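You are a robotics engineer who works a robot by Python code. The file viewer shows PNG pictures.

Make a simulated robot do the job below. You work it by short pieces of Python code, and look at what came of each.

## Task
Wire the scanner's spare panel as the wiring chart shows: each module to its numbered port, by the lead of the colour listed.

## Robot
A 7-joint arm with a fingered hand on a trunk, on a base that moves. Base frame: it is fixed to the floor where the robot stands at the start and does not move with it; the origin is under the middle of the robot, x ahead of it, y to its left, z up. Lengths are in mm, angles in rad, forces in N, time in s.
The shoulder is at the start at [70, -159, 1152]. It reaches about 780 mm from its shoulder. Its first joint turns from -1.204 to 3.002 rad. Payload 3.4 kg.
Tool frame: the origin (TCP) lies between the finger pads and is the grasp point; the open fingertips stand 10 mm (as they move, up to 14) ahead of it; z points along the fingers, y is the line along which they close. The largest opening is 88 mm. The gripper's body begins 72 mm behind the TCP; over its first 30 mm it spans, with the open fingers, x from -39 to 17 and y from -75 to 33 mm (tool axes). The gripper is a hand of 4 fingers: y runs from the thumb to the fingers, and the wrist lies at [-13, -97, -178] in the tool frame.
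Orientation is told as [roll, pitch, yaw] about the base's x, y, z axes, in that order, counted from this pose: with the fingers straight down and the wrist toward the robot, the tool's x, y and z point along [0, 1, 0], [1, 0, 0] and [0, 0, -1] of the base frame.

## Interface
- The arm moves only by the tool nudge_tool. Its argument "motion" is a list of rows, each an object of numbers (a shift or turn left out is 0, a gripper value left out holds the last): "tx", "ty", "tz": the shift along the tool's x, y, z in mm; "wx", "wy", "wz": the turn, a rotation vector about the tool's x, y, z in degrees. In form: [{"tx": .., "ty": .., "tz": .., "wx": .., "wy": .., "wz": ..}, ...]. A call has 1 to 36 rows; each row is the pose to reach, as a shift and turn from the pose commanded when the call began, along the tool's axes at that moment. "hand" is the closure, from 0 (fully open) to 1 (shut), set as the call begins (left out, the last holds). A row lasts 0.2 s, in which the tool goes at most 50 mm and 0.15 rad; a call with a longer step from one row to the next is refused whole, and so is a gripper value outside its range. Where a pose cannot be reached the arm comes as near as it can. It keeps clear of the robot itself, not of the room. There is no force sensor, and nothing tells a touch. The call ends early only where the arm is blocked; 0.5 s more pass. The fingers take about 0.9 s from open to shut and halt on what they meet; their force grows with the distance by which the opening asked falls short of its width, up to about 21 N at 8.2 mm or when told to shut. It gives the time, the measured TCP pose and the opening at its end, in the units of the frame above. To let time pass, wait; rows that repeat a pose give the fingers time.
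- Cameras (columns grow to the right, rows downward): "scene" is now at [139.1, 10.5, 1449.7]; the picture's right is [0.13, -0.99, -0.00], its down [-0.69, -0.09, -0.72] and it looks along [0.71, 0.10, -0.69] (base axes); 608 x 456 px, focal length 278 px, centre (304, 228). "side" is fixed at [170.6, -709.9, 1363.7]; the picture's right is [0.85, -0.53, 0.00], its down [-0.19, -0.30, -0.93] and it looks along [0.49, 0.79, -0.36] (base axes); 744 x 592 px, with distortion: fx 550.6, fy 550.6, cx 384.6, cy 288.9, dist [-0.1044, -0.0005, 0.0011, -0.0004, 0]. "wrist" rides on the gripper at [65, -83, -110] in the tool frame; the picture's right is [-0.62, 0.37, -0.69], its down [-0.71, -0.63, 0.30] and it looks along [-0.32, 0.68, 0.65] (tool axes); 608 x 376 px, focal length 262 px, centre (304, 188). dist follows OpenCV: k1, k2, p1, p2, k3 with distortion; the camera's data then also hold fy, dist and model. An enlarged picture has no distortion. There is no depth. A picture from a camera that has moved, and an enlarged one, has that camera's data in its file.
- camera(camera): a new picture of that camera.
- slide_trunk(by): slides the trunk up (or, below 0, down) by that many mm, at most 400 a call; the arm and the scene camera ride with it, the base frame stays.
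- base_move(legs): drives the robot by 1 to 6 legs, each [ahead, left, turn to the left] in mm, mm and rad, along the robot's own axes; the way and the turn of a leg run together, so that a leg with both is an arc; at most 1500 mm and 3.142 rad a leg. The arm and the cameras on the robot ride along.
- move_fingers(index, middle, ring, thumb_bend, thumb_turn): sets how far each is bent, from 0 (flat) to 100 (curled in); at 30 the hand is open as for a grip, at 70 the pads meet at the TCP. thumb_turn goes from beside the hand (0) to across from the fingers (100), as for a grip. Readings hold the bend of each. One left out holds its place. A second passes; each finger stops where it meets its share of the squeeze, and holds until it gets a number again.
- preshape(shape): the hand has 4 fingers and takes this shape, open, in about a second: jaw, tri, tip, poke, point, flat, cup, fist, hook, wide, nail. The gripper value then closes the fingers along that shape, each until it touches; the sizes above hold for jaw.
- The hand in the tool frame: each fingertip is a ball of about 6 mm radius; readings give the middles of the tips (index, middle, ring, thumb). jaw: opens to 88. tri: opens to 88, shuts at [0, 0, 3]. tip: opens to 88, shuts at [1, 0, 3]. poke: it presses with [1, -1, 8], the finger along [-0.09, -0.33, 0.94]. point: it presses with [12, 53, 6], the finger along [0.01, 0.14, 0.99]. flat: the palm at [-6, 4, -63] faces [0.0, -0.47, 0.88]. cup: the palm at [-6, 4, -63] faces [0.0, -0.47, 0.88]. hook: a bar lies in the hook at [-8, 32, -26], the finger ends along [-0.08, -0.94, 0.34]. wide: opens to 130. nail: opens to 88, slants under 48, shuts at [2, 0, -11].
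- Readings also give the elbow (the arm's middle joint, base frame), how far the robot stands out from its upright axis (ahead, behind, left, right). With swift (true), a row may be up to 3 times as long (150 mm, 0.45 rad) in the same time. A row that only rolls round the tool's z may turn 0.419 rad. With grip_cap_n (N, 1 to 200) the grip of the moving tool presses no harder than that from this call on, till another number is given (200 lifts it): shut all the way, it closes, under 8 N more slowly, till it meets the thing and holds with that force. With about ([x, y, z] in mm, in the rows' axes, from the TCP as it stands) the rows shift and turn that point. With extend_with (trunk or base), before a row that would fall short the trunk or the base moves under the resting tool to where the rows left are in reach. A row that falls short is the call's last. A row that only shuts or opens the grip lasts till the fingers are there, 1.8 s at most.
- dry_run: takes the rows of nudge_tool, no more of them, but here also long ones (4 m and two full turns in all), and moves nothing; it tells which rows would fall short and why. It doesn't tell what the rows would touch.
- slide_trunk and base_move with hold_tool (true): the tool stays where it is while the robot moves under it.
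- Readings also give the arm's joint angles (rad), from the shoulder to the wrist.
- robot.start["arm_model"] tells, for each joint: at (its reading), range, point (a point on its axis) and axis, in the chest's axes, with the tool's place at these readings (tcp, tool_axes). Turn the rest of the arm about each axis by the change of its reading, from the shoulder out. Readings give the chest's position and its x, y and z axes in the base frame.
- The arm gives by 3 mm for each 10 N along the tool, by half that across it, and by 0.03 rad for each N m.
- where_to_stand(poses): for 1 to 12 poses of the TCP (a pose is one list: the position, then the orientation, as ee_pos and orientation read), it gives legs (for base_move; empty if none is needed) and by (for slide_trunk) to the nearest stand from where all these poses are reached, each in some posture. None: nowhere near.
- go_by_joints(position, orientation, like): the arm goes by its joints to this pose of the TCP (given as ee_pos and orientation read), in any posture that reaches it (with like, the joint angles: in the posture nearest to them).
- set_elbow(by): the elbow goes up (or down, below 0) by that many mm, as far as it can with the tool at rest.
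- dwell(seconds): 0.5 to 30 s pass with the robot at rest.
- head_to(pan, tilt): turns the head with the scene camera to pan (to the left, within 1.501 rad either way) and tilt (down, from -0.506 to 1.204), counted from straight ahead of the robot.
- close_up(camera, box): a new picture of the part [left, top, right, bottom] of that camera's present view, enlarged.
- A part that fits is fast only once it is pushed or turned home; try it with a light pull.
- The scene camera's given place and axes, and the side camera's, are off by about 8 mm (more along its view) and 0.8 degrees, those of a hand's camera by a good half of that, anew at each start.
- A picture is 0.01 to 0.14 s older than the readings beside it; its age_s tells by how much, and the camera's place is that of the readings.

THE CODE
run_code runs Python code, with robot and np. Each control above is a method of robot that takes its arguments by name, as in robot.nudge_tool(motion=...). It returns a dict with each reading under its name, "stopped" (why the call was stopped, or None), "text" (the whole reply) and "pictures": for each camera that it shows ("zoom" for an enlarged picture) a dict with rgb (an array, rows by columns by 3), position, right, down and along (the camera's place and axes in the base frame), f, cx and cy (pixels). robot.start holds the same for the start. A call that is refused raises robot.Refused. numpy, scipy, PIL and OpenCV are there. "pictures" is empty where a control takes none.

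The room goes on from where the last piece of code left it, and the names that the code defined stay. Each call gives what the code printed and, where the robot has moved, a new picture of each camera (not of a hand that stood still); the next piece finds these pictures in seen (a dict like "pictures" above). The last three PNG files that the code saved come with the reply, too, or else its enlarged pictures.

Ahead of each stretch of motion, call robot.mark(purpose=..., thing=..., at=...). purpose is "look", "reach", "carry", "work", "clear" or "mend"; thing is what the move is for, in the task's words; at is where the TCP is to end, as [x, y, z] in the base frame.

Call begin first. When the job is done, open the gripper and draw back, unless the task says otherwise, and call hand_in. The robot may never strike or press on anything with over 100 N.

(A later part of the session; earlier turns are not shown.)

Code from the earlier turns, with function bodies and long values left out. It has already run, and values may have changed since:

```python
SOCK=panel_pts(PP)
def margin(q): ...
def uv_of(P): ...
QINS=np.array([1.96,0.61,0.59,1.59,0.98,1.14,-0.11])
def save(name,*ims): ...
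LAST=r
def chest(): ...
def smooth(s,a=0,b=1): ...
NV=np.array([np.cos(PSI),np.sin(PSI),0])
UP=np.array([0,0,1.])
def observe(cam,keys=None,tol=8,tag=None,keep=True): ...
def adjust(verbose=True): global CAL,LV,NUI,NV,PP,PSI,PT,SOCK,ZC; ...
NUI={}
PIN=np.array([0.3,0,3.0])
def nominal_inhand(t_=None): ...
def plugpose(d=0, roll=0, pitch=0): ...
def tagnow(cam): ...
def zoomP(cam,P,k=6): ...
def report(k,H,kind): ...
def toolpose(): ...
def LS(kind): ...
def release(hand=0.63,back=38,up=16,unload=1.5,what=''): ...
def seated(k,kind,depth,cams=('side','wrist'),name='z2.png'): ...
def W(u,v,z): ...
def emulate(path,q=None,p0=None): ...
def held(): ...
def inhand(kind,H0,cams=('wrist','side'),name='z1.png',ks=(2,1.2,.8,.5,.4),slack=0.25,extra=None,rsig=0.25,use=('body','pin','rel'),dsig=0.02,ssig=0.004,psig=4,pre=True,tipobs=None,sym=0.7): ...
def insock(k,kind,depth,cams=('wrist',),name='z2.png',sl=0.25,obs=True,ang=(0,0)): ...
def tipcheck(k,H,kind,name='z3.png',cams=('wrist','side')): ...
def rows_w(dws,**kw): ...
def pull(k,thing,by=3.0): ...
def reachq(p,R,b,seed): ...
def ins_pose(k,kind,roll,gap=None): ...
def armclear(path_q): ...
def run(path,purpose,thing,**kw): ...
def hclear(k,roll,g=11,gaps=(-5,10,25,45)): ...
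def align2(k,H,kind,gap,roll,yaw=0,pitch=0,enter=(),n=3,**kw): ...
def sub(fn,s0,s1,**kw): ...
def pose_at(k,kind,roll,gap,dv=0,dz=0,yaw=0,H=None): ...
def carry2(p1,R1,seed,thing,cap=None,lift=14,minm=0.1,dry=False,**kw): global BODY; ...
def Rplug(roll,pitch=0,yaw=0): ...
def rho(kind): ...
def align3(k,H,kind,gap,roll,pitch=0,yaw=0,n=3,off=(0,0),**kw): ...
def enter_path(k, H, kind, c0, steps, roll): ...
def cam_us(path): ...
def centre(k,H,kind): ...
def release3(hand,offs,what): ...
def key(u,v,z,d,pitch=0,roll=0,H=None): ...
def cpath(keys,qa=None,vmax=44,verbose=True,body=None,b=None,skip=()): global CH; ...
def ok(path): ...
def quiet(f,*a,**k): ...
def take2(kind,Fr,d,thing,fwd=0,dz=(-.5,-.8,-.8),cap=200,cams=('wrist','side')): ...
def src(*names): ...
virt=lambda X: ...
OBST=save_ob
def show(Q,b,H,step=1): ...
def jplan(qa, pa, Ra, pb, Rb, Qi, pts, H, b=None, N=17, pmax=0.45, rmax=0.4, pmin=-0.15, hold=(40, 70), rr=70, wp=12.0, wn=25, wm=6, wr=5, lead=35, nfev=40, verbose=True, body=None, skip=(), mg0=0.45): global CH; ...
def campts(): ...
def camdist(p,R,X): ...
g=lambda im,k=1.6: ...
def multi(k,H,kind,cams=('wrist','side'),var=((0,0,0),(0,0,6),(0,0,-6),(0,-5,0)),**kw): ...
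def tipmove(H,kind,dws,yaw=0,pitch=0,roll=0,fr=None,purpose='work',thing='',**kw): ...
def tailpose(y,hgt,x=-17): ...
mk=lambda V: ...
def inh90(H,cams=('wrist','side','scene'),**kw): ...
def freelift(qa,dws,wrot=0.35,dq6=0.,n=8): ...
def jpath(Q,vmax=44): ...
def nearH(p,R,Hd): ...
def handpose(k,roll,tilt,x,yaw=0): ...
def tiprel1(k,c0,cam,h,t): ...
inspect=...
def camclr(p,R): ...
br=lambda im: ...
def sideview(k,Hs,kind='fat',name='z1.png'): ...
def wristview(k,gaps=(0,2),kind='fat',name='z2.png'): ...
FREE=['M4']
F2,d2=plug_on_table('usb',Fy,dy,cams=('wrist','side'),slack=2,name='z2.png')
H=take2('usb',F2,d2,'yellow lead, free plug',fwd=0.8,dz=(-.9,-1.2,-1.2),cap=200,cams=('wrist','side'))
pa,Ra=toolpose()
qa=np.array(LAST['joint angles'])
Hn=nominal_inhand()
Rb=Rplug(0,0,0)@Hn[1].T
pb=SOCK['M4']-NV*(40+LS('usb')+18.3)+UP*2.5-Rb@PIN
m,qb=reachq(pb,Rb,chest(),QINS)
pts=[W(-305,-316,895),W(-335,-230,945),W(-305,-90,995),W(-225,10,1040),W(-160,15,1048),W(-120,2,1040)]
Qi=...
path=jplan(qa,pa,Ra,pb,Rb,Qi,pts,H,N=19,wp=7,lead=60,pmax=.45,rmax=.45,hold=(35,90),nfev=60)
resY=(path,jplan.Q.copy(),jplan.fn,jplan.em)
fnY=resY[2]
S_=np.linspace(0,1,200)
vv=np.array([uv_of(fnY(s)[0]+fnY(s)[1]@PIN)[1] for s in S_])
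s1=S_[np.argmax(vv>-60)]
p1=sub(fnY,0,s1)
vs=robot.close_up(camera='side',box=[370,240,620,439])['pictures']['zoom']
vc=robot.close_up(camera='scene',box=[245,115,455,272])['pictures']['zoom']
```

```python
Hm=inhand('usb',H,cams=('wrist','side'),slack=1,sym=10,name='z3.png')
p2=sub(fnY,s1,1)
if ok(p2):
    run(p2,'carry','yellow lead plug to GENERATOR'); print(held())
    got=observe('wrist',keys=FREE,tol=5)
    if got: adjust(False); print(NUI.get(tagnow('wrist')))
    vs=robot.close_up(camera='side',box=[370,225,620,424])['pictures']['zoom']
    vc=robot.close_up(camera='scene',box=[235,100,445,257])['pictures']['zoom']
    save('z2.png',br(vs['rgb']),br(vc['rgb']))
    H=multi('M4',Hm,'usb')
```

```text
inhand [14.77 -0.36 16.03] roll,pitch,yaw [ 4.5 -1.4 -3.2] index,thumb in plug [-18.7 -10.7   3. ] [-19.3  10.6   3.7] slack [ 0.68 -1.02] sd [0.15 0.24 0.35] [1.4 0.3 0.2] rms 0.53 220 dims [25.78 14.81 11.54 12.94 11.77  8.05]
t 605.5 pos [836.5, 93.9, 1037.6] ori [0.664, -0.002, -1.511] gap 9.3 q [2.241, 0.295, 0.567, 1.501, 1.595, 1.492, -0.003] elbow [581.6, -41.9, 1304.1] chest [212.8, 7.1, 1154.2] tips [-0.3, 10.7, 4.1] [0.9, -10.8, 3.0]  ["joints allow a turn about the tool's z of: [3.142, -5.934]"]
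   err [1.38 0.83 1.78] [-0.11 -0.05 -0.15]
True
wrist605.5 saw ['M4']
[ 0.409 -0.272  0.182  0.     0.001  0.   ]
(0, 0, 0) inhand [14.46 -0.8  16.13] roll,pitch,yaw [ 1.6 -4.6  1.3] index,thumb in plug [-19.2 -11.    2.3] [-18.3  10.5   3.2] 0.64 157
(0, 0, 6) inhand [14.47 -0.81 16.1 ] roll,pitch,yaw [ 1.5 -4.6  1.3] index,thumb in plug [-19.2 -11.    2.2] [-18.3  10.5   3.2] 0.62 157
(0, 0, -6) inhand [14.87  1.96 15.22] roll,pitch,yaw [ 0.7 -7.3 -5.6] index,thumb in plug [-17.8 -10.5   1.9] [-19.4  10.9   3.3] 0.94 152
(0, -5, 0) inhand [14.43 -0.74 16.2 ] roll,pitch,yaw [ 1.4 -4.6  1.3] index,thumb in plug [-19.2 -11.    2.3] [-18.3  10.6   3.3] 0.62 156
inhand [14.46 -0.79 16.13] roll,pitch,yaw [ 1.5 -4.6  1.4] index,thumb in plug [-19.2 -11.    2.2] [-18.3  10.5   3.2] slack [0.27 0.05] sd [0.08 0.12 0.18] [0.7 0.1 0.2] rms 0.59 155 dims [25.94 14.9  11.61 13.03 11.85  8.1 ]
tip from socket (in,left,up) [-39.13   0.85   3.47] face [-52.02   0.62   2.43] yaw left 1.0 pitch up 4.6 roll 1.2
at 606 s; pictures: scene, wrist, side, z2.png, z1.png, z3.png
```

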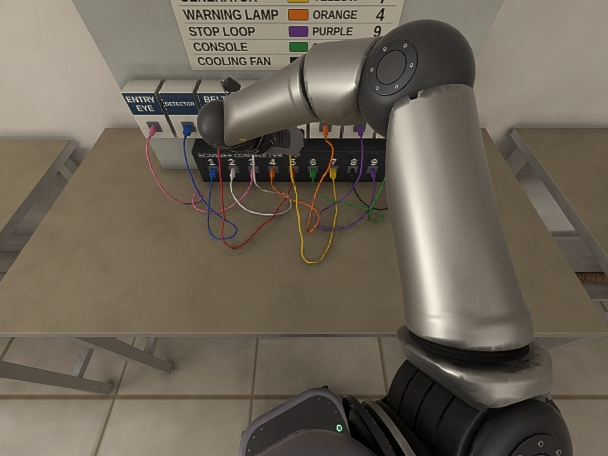

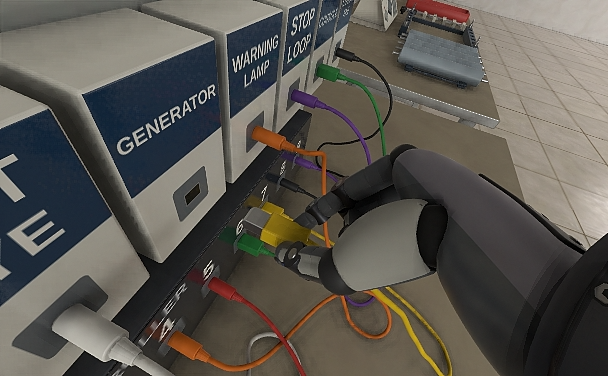

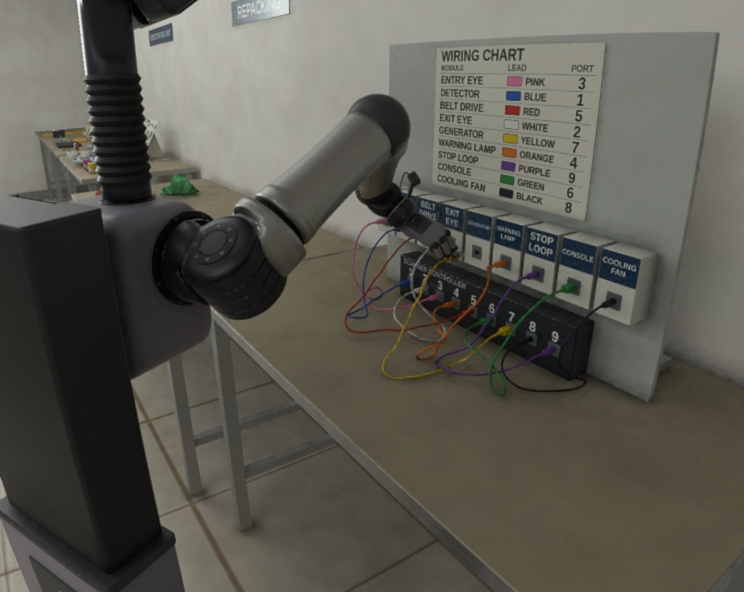

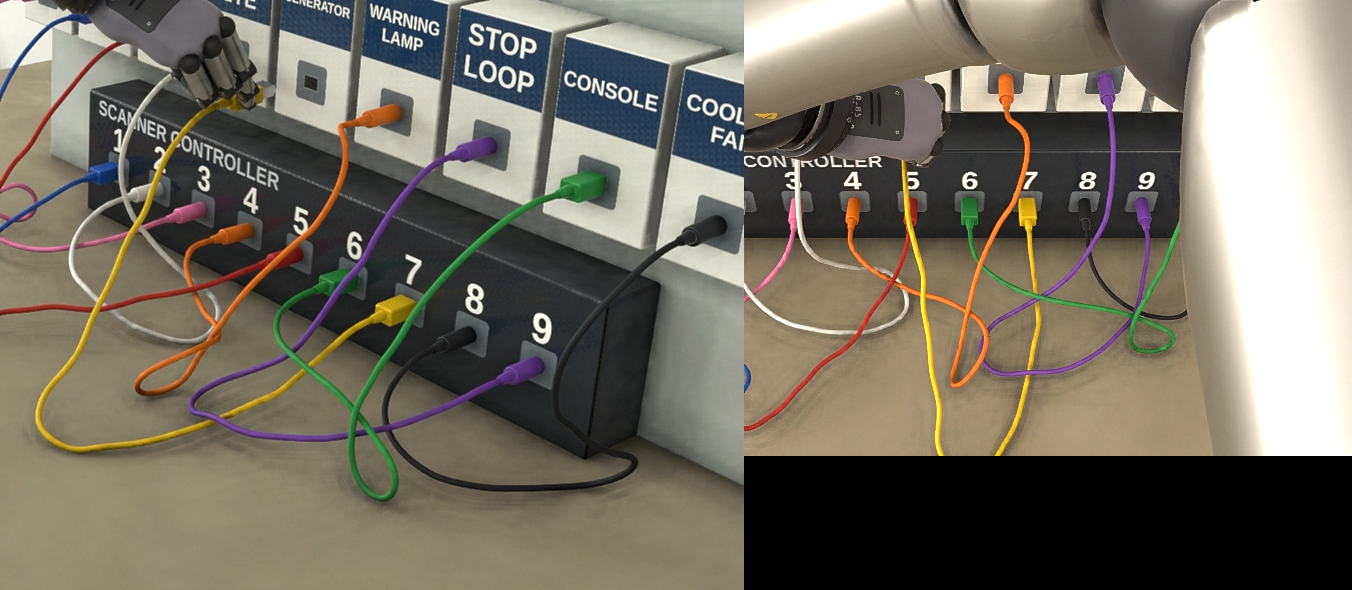

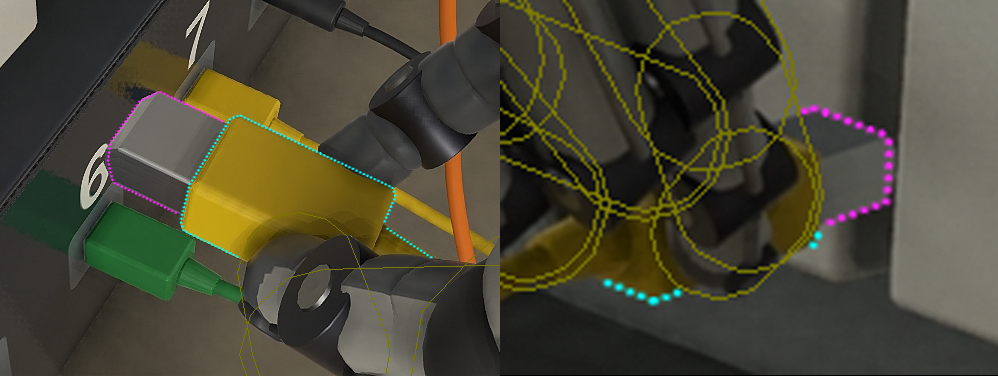

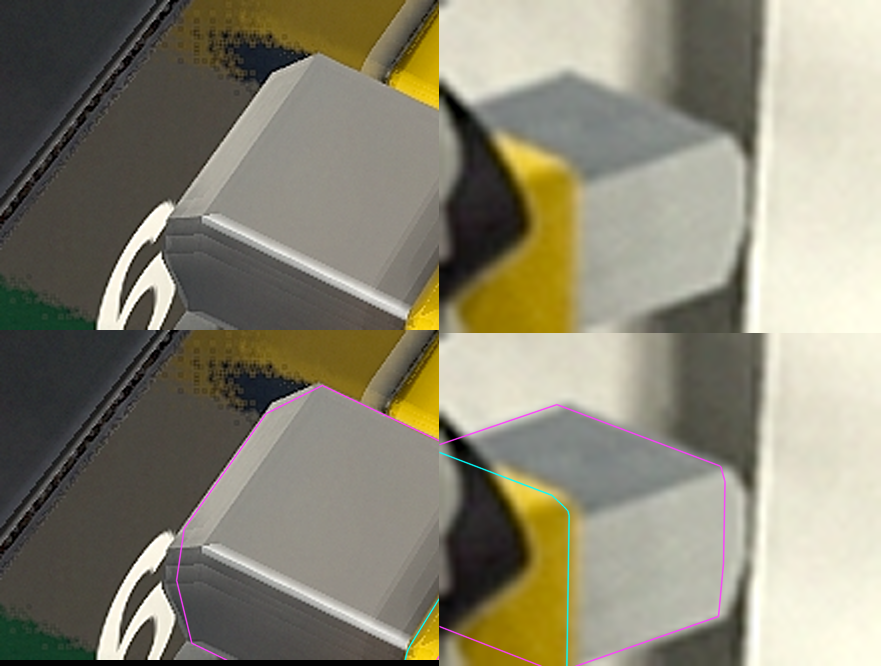

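```python
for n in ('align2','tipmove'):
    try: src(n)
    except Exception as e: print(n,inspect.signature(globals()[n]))
robot.mark(purpose='carry',thing='yellow lead plug to GENERATOR',at=(toolpose()[0]+NV*36).tolist())
align2('M4',H,'usb',3.2,0,0,0.5)
got=observe('wrist',keys=FREE,tol=4)
if got: adjust(False); print(NUI.get(tagnow('wrist')))
H=multi('M4',H,'usb',var=((0,0,0),(0,0,3),(0,0,-3)))
```

```text
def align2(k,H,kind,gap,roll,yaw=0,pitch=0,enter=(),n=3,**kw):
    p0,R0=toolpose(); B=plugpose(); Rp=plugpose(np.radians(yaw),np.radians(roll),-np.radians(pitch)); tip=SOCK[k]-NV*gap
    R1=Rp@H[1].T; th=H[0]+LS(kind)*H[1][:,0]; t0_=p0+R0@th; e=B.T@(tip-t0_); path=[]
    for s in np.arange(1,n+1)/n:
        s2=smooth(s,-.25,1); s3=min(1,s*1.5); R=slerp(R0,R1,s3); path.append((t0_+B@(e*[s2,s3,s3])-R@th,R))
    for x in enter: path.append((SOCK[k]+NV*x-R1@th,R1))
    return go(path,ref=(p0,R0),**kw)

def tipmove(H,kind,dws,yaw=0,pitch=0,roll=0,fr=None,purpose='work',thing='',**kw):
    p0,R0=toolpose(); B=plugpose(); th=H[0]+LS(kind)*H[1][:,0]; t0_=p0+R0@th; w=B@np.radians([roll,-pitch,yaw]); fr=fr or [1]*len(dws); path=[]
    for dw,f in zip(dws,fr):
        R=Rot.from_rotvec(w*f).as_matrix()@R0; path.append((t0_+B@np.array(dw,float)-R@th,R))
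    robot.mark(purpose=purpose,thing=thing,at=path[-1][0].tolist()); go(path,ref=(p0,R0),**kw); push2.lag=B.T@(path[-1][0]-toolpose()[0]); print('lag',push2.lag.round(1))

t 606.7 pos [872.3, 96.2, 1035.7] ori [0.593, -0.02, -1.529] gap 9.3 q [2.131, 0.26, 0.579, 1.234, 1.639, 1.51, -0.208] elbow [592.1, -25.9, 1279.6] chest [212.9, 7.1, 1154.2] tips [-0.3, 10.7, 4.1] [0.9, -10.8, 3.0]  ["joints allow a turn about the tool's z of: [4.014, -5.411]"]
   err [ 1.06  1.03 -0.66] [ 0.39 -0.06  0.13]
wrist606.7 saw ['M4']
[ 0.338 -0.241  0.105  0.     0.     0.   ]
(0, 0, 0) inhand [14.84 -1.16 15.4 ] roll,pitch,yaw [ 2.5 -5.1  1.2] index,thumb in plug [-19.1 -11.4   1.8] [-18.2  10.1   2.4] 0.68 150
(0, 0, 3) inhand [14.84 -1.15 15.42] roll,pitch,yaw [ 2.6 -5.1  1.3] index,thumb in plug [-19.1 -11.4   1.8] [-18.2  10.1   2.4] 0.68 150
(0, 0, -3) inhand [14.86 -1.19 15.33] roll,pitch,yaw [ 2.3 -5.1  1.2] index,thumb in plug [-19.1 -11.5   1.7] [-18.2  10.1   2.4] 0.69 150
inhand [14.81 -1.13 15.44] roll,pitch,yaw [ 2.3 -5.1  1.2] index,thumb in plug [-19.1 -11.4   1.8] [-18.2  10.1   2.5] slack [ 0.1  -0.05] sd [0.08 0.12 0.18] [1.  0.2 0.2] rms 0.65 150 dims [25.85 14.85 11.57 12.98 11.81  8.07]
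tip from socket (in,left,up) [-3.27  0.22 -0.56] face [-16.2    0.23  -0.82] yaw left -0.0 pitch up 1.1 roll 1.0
at 607 s; pictures: scene, wrist, side, z1.png, z3.png
```

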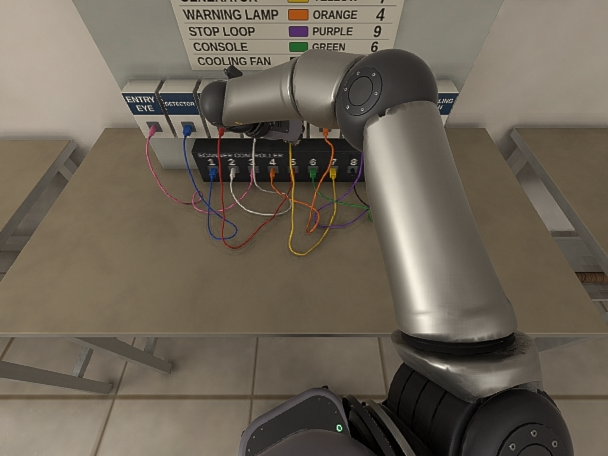

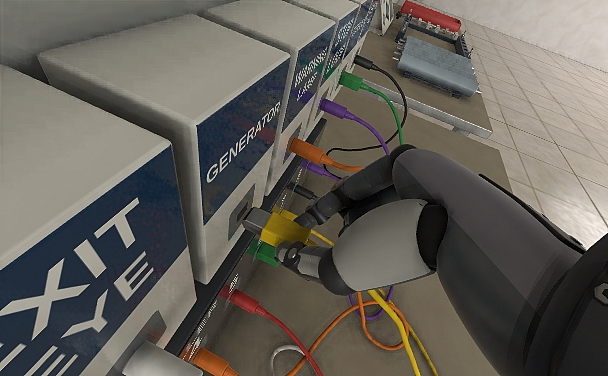

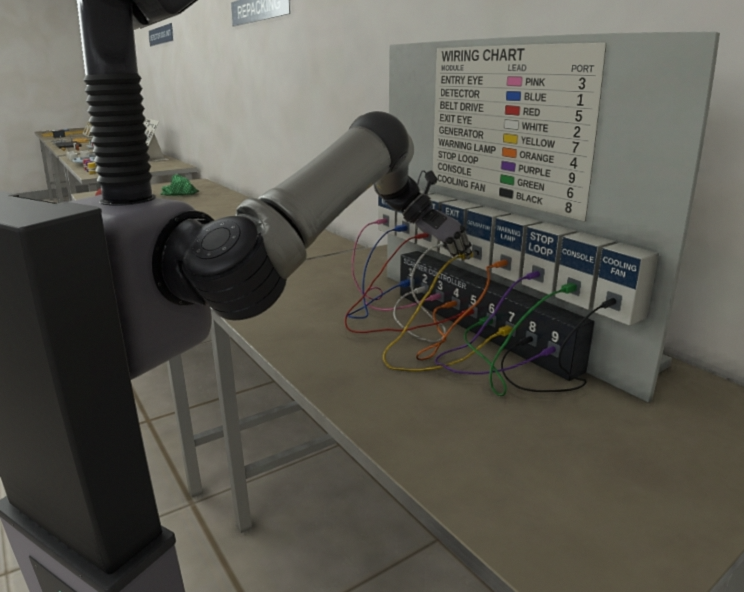

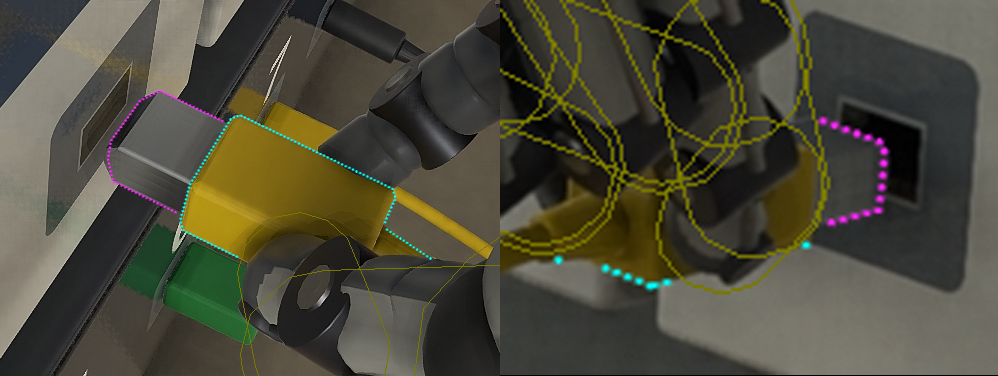

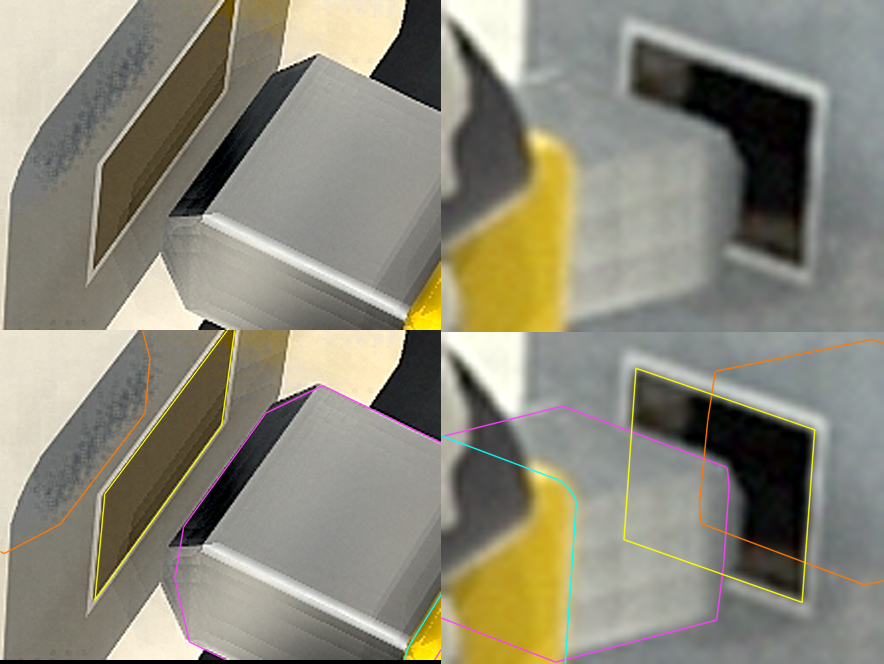

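```python
tipmove(H,'usb',[(1,-.2,.45),(2.5,-.2,.55),(4.5,-.2,.55),(6.5,-.2,.55),(8,-.2,.5)],yaw=0,pitch=-.6,roll=-.6,fr=[.6,1,1,1,1],purpose='work',thing='yellow lead plug into GENERATOR')
report('M4',H,'usb')
H2=insock('M4','usb',4,cams=('wrist','side'),obs=False,sl=.4)
tipcheck('M4',H2,'usb')
```

```text
t 608.5 pos [880.0, 97.1, 1036.6] ori [0.584, -0.029, -1.529] gap 9.4 q [2.108, 0.248, 0.579, 1.171, 1.642, 1.513, -0.255] elbow [592.4, -22.7, 1273.9] chest [210.9, 5.7, 1153.9] tips [0.4, 10.5, 3.1] [0.3, -11.2, 2.2]  ["joints allow a turn about the tool's z of: [4.014, -5.411]"]
   err [0.69 1.78 0.9 ] [ 0.26 -0.01 -0.02]
lag [ 0.8  1.1 -0.3]
tip from socket (in,left,up) [ 3.98 -1.12  0.22] face [-8.95 -1.1   0.09] yaw left -0.1 pitch up 0.5 roll 0.5
insock M4 depth 3.01 gap 9.92 pitch up,yaw left [-0.8  1.4] slack [ 0.13 -0.28 -0.12 -0.34] rms 0.61 83 index,thumb in plug [-18.4 -11.5   2.4] [-18.   10.2   2.4]
at 608 s; pictures: scene, wrist, side, z2.png, z3.png
```

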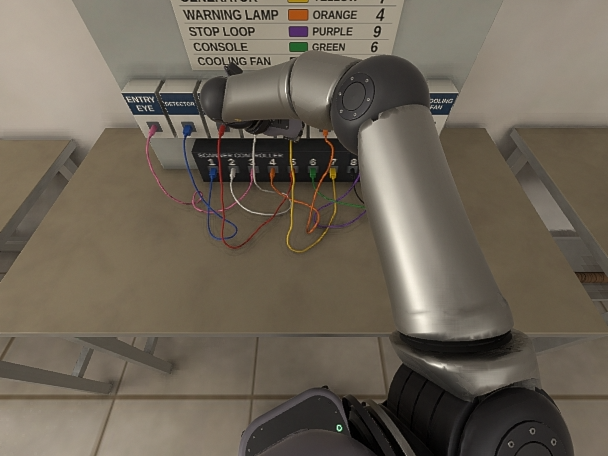

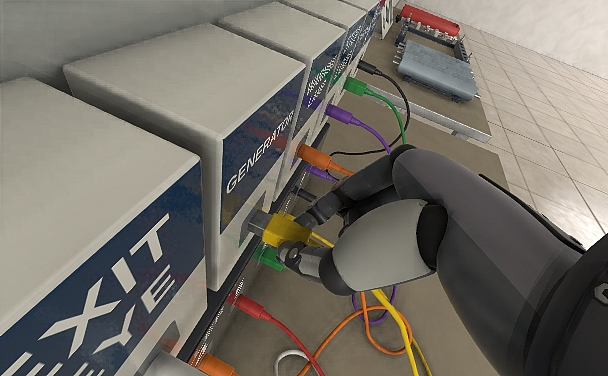

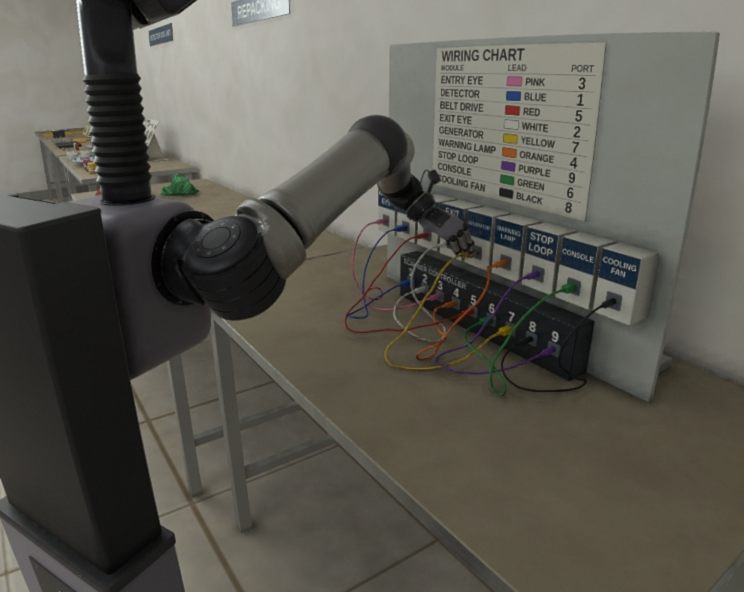

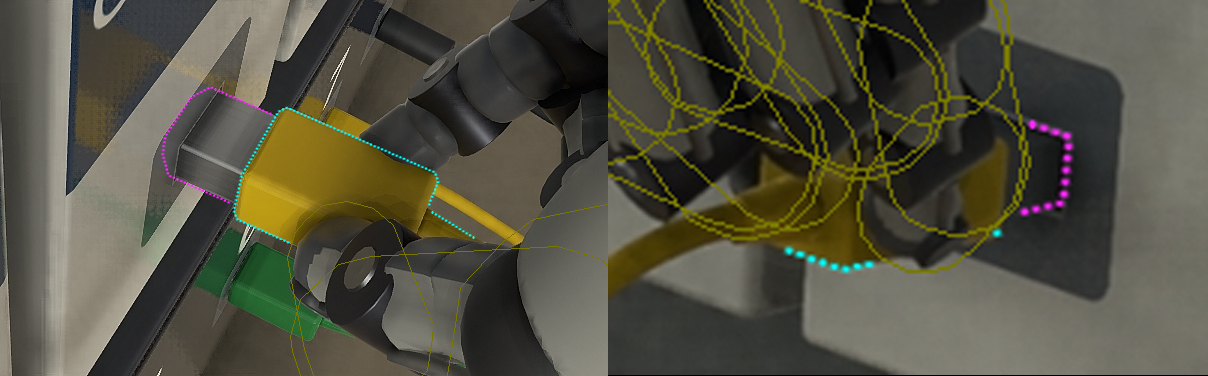

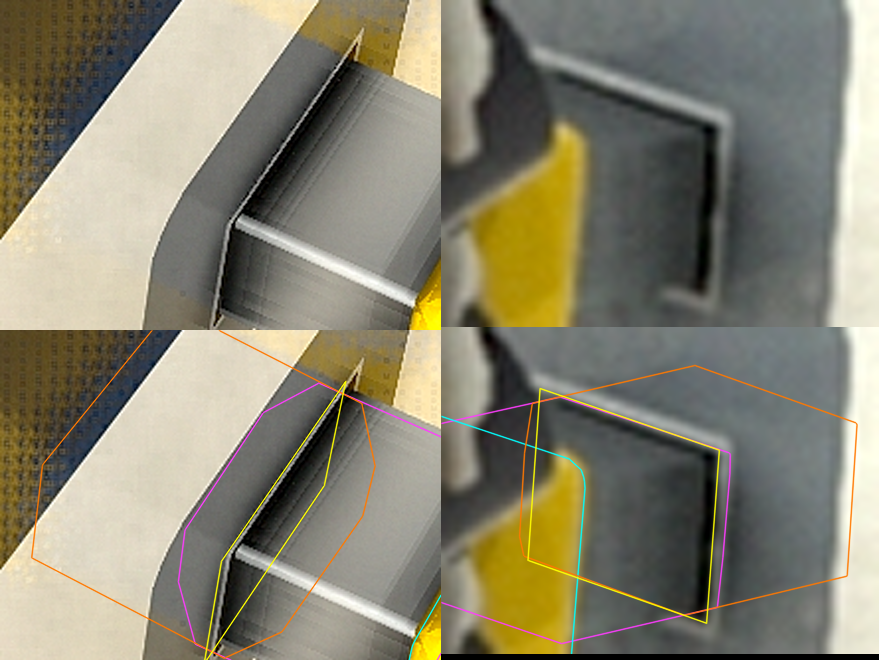

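```python
robot.mark(purpose='work',thing='yellow lead plug into GENERATOR',at=(toolpose()[0]+NV*10).tolist())
rows_w([[2,.4,-.1],[4.5,.6,-.3],[7,.7,-.5],[9.5,.8,-.8],[12,.9,-1.0]])
H2=insock('M4','usb',10,cams=('wrist','side'),obs=False,sl=.4)
wristview('M4',kind='usb',name='z3.png')
```

```text
t 610.0 pos [887.2, 98.3, 1036.8] ori [0.582, -0.031, -1.532] gap 8.4 q [2.075, 0.234, 0.581, 1.098, 1.646, 1.511, -0.297] elbow [591.8, -13.9, 1265.9] chest [208.5, 4.9, 1154.8] tips [-0.2, 10.9, 3.9] [-0.8, -10.0, 2.2]  ["joints allow a turn about the tool's z of: [1.571, -5.061]"]
went [6.35 1.95 1.8 ] lag [ 6.4  0.1 -3.1] camera u -7.3
insock M4 depth 7.90 gap 5.03 pitch up,yaw left [-2.6  2.2] slack [ 0.08  0.4   0.43 -0.02] rms 0.67 87 index,thumb in plug [-17.3  -9.8   2.6] [-17.4  11.2   3. ]
at 610 s; pictures: scene, wrist, side, z2.png, z3.png
```

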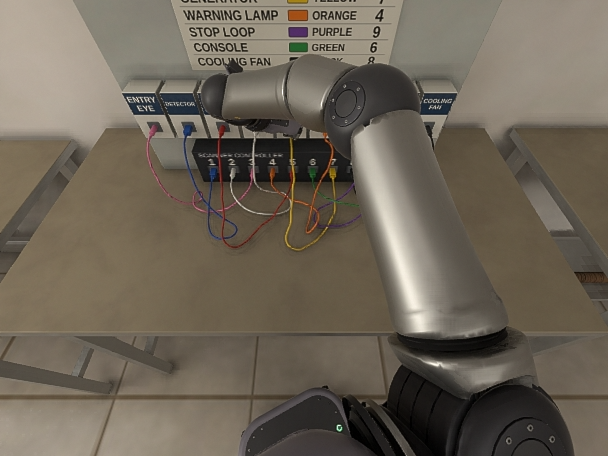

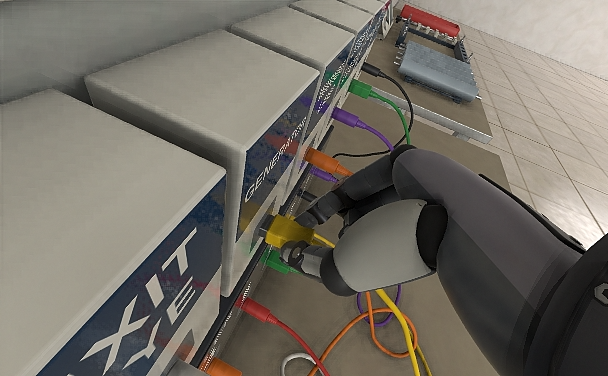

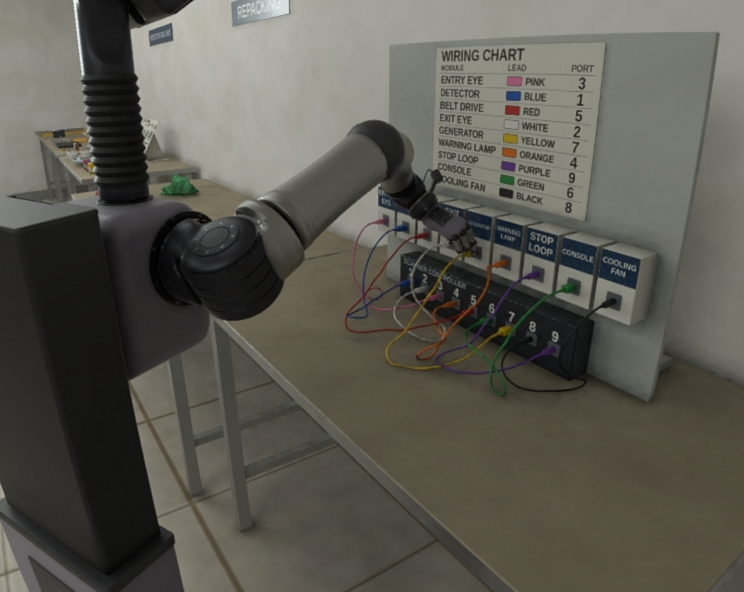

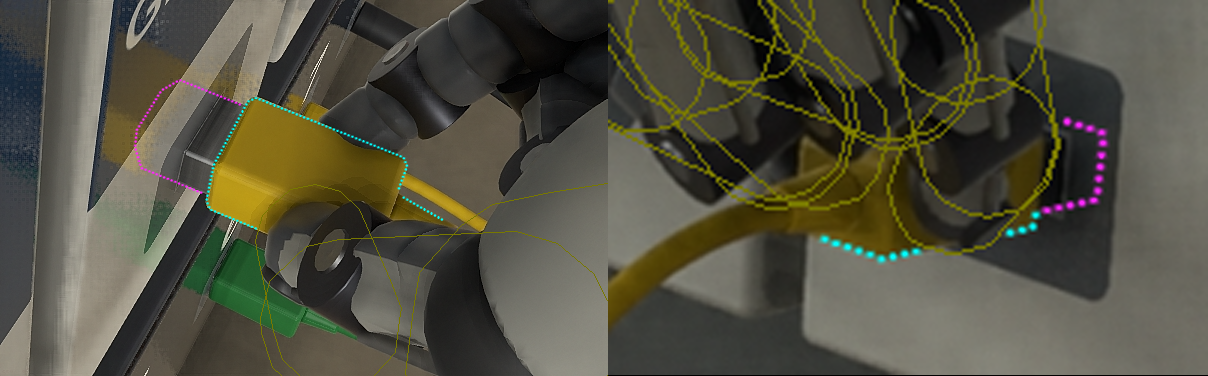

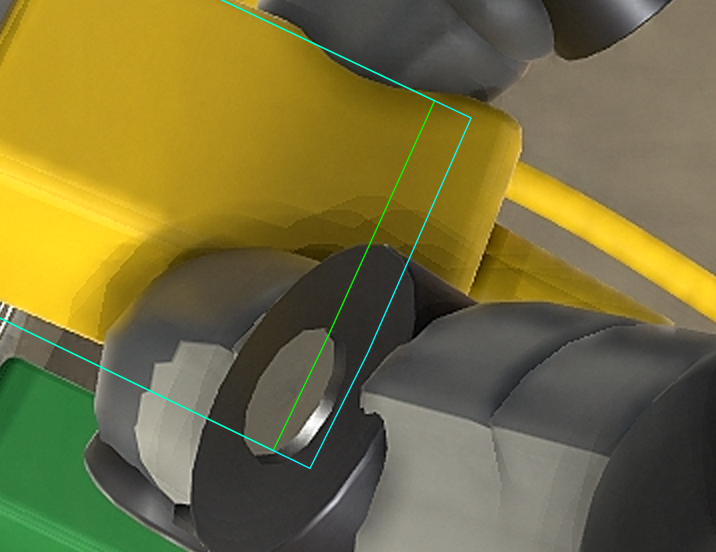

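```python
rows_w([[2,.4,-.7],[4,.7,-1.1],[6,.8,-1.2]])
H2=insock('M4','usb',11,cams=('wrist','side'),obs=False,sl=.4)
wristview('M4',kind='usb',name='z3.png')
```

```text
t 610.9 pos [891.7, 98.6, 1036.5] ori [0.582, -0.031, -1.534] gap 8.5 q [2.054, 0.225, 0.583, 1.056, 1.646, 1.51, -0.318] elbow [594.2, -10.0, 1259.9] chest [208.1, 4.6, 1153.4] tips [-0.2, 10.9, 3.9] [-0.8, -10.0, 2.2]  ["joints allow a turn about the tool's z of: [0.873, -4.538]"]
went [ 6.83 -0.69 -2.91] lag [ 5.6  1.6 -1.4] camera u -0.7
insock M4 depth 13.93 gap -1.00 pitch up,yaw left [1.  1.2] slack [-0.32 -0.14 -0.62 -0.33] rms 0.69 81 index,thumb in plug [-16.2 -11.1   1. ] [-16.7   9.9   1.4]
at 611 s; pictures: scene, wrist, side, z2.png, z3.png
```

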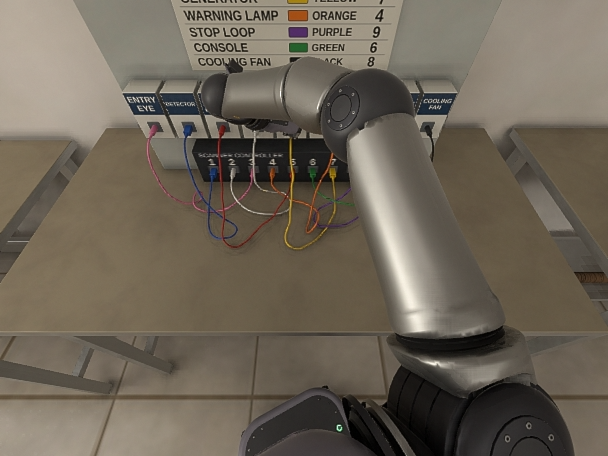

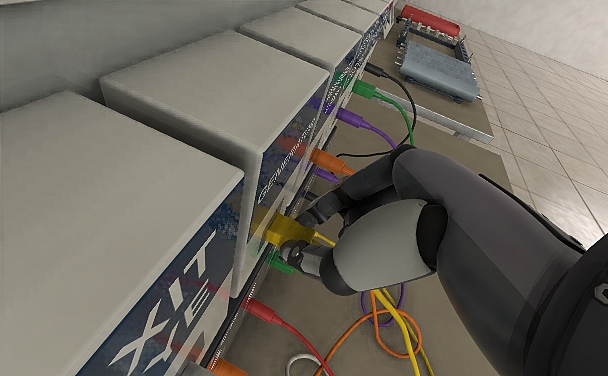

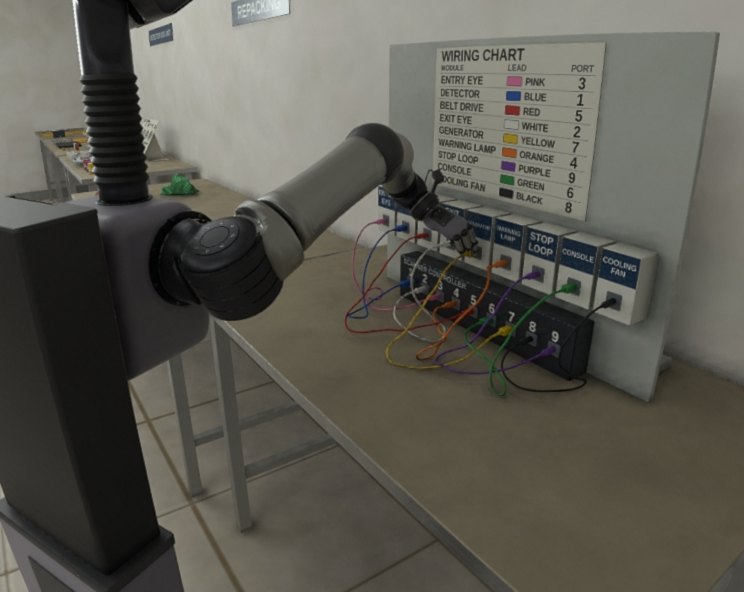

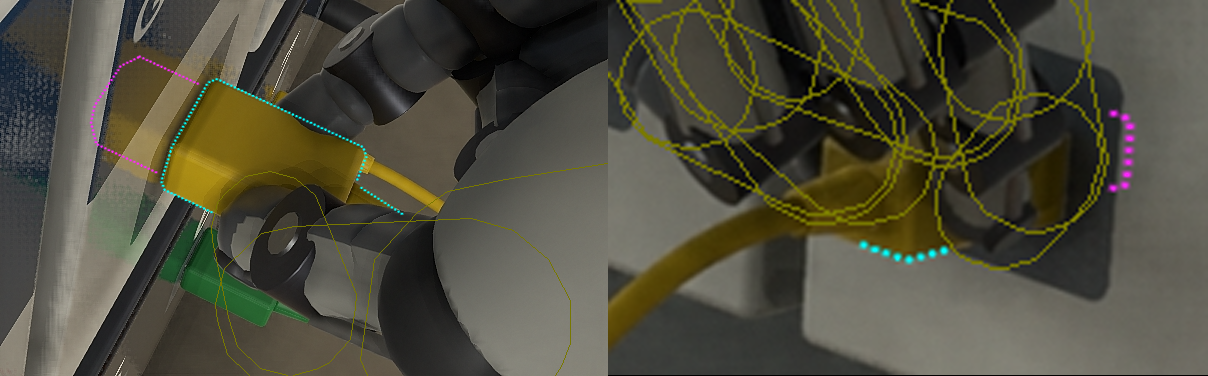

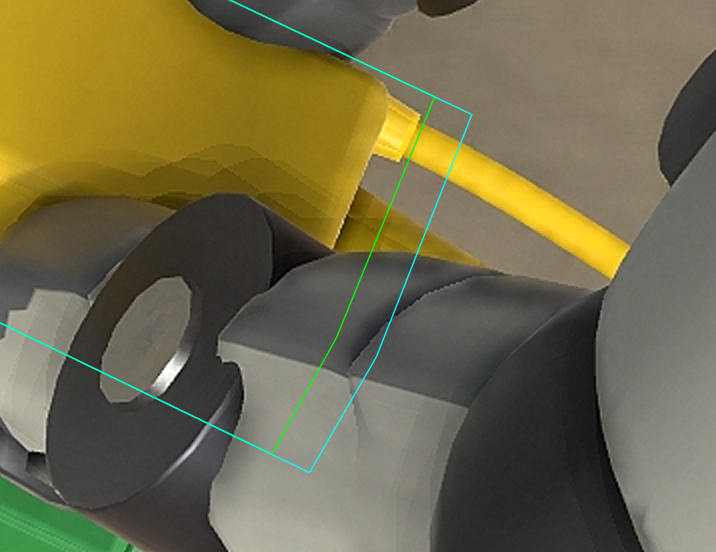

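```python
pull('M4','yellow lead plug in GENERATOR',by=4.0)
H2=insock('M4','usb',13,cams=('wrist','side'),obs=False,sl=.4,name='z3.png')
```

```text
t 612.1 pos [888.8, 98.3, 1034.5] ori [0.585, -0.031, -1.527] gap 8.5 q [2.079, 0.237, 0.581, 1.112, 1.639, 1.508, -0.286] elbow [594.9, -18.0, 1268.9] chest [212.5, 6.2, 1153.8] tips [-0.2, 10.9, 3.9] [1.0, -10.0, 2.0]  ["joints allow a turn about the tool's z of: [4.014, -5.236]"]
went [-4.85  0.44 -0.04] lag [ 0.9  0.  -0.4] camera u -6.1
insock M4 depth 12.32 gap 0.61 pitch up,yaw left [0.8 0.3] slack [ 0.26  0.52  0.52 -0.32] rms 0.72 80 index,thumb in plug [-19.2 -10.9   1. ] [-18.7  10.1   2.5]
at 612 s; pictures: scene, wrist, side, z2.png, z3.png
```

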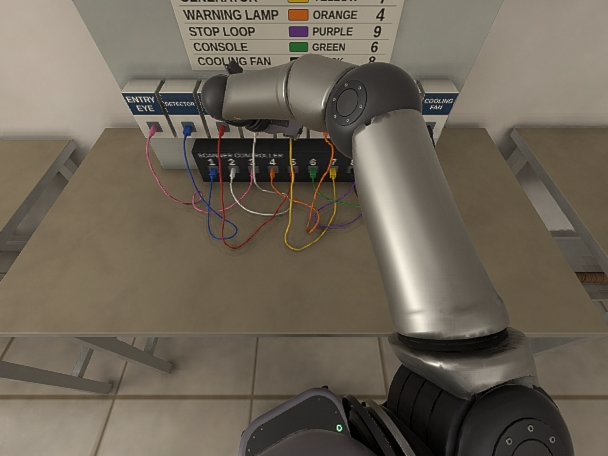

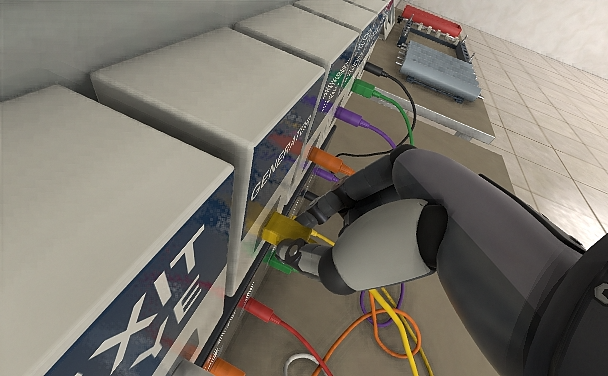

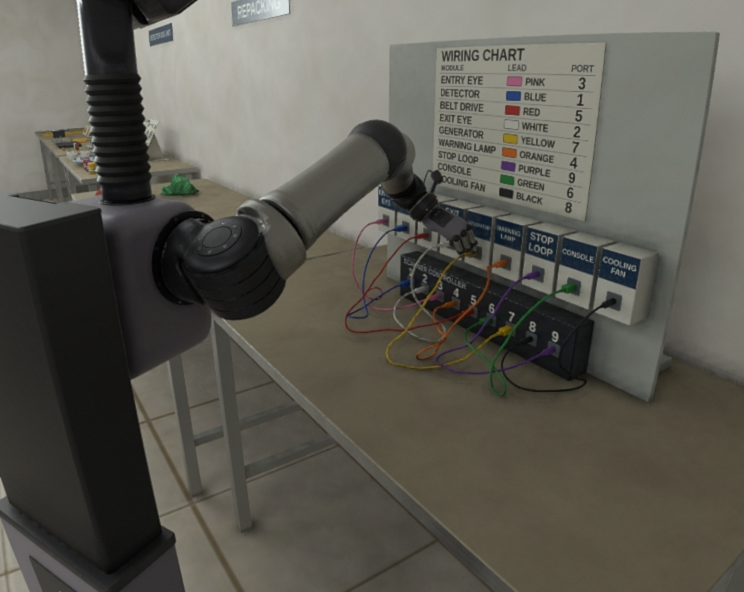

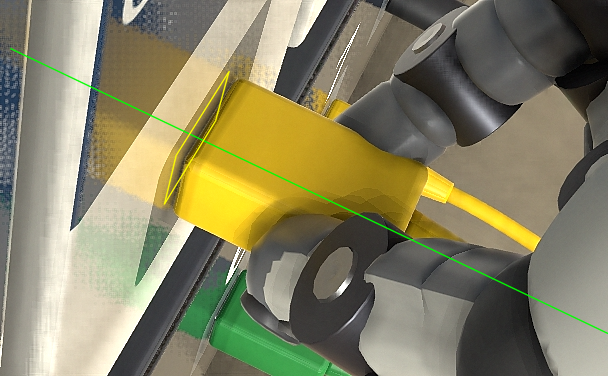

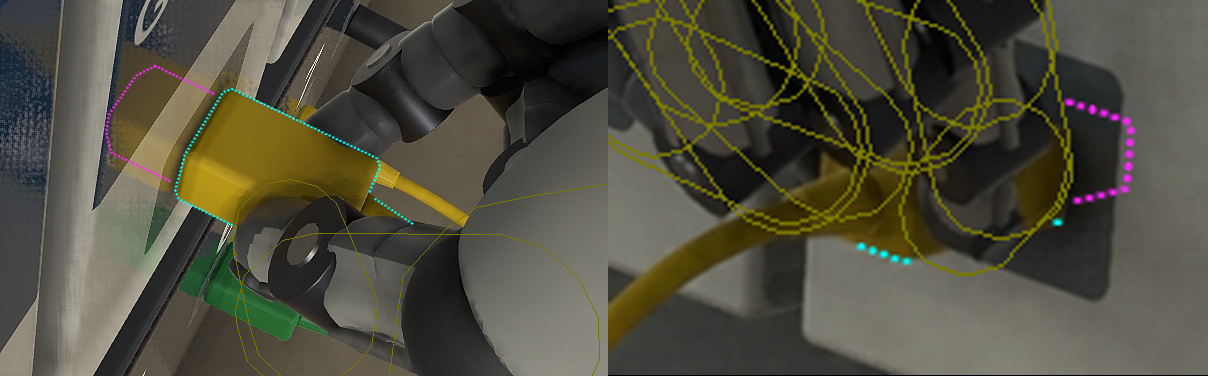

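```python
release(hand=0.66,back=48,up=34,unload=0.5,what='yellow lead plug in GENERATOR')
FREE=[]
seated('M4','usb',13,cams=('side','wrist'))
v=zoomP('wrist',SOCK['M4']-NV*5,6); save('z1.png',br(v['rgb']),br(zoomP('side',SOCK['M4']-NV*10,6)['rgb']))
```

```text
t 614.7 pos [840.9, 95.2, 1069.2] ori [0.583, -0.03, -1.529] gap 28.2 q [2.255, 0.283, 0.604, 1.377, 1.669, 1.581, -0.18] elbow [574.0, -41.8, 1310.1] chest [212.8, 6.2, 1153.8] tips [0.1, 20.5, 4.1] [0.1, -21.1, 2.0]  ["joints allow a turn about the tool's z of: [4.014, -5.585]"]
   err [2.03 0.76 0.41] [0.18 0.11 0.06]
seated M4 depth 13.10 gap -0.17 pitch,yaw [-0.5 -0.4] slack [ 0.01 -0.11 -0.71  0.56] rms 0.82 168
at 615 s; pictures: scene, wrist, side, z2.png, z1.png
```

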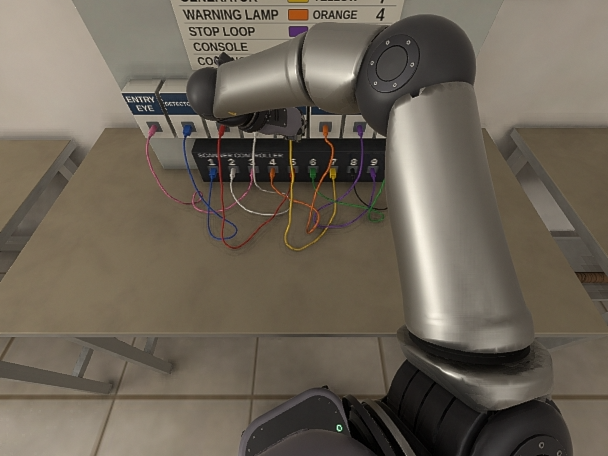

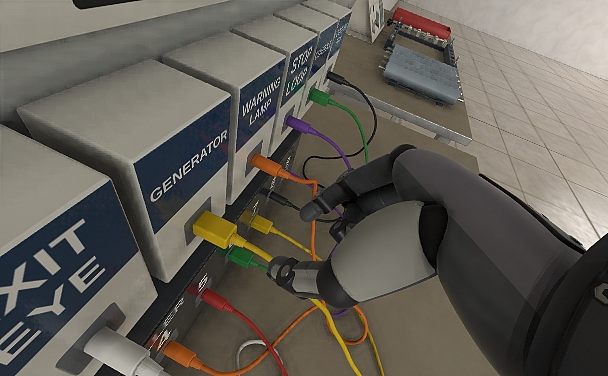

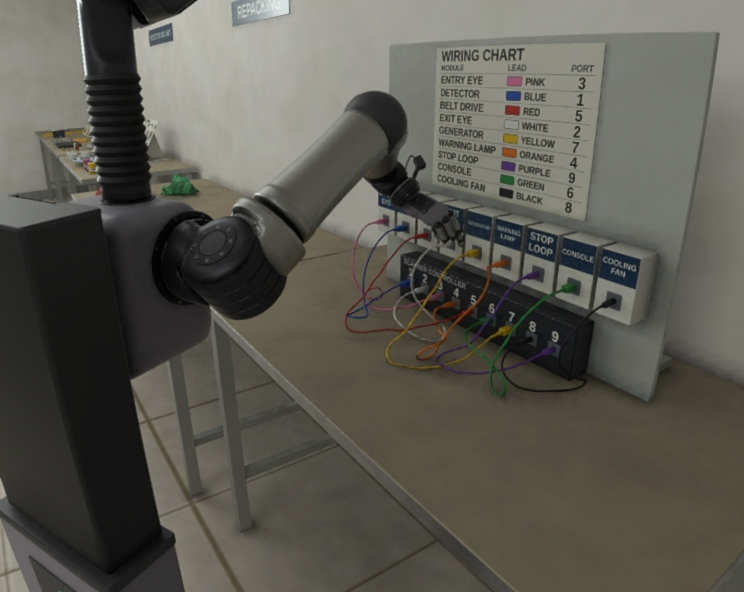

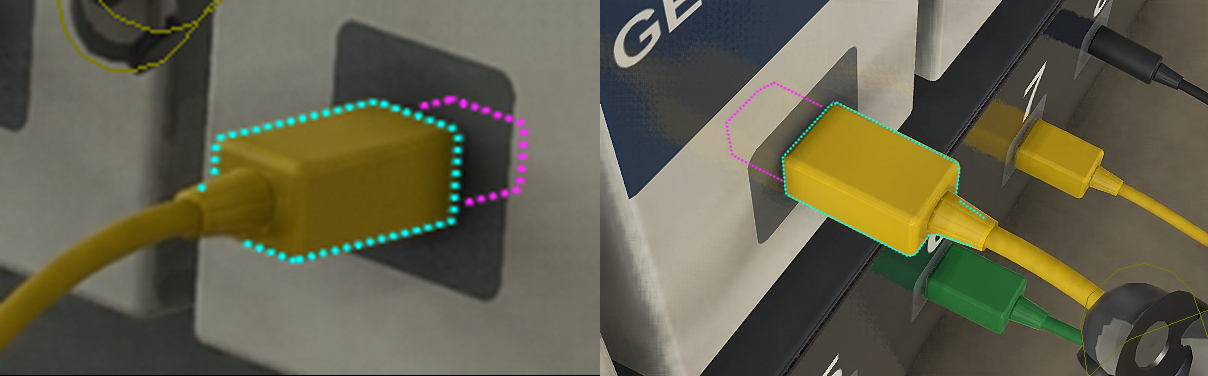

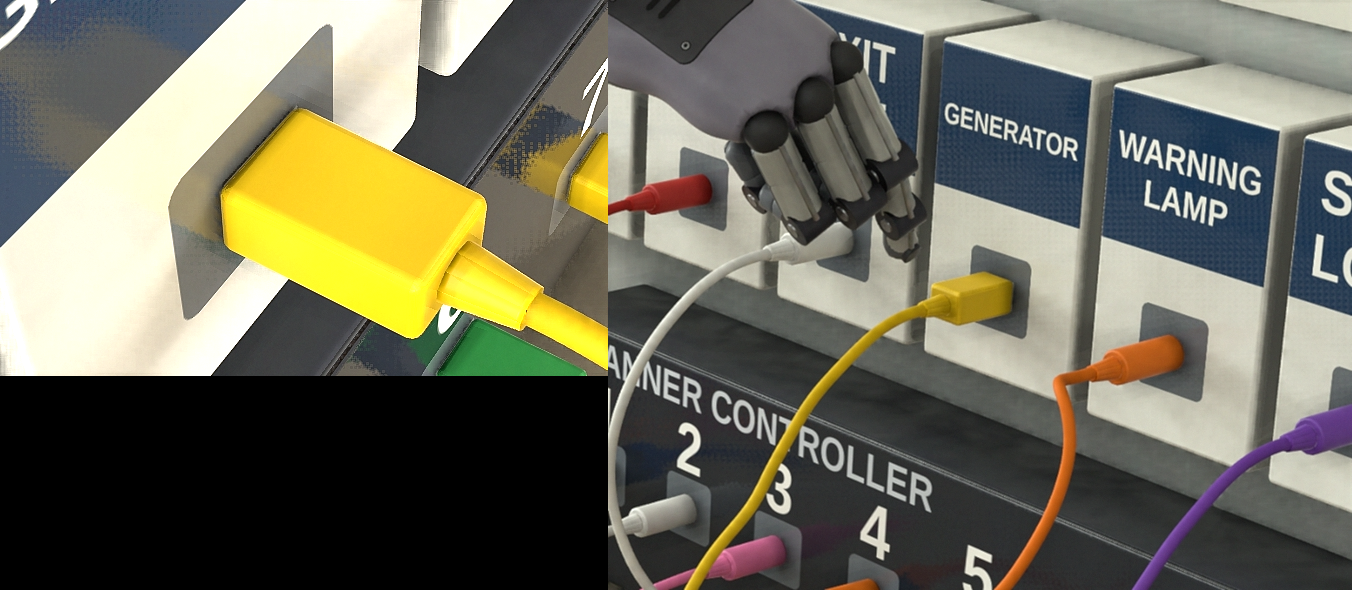

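```python
p0,R0=toolpose(); B=plugpose()
end=np.array([-125,0,115.]); path=[(p0+B@(end*smooth(s,0,1) if False else end*(3*s*s-2*s**3)),R0) for s in np.arange(1,8)/7]
E=emulate(path,np.array(LAST['joint angles'])); print(E[-1].round(2),min(margin(q) for q in E)); armclear(E)
if ok(path): run(path,'clear','wired panel',hand=0.0)
```

```text
[ 2.65  0.33  0.75  1.73  1.88  1.83 -0.1 ] 0.17332411554151772
arm clear of leads [131. 222. 288.] min 131 of panel min 161
t 616.8 pos [717.1, 89.4, 1183.7] ori [0.583, -0.03, -1.529] gap 80.9 q [2.648, 0.33, 0.747, 1.731, 1.876, 1.833, -0.099] elbow [513.7, -87.6, 1385.4] chest [212.3, 6.1, 1153.8] tips [-0.7, 48.5, 2.1] [0.4, -50.2, 1.2]  ["joints allow a turn about the tool's z of: [3.316, -2.618]"]
   err [1.47 2.66 0.04] [ 0.02  0.03 -0.07]
at 617 s; pictures: scene, wrist, side
```

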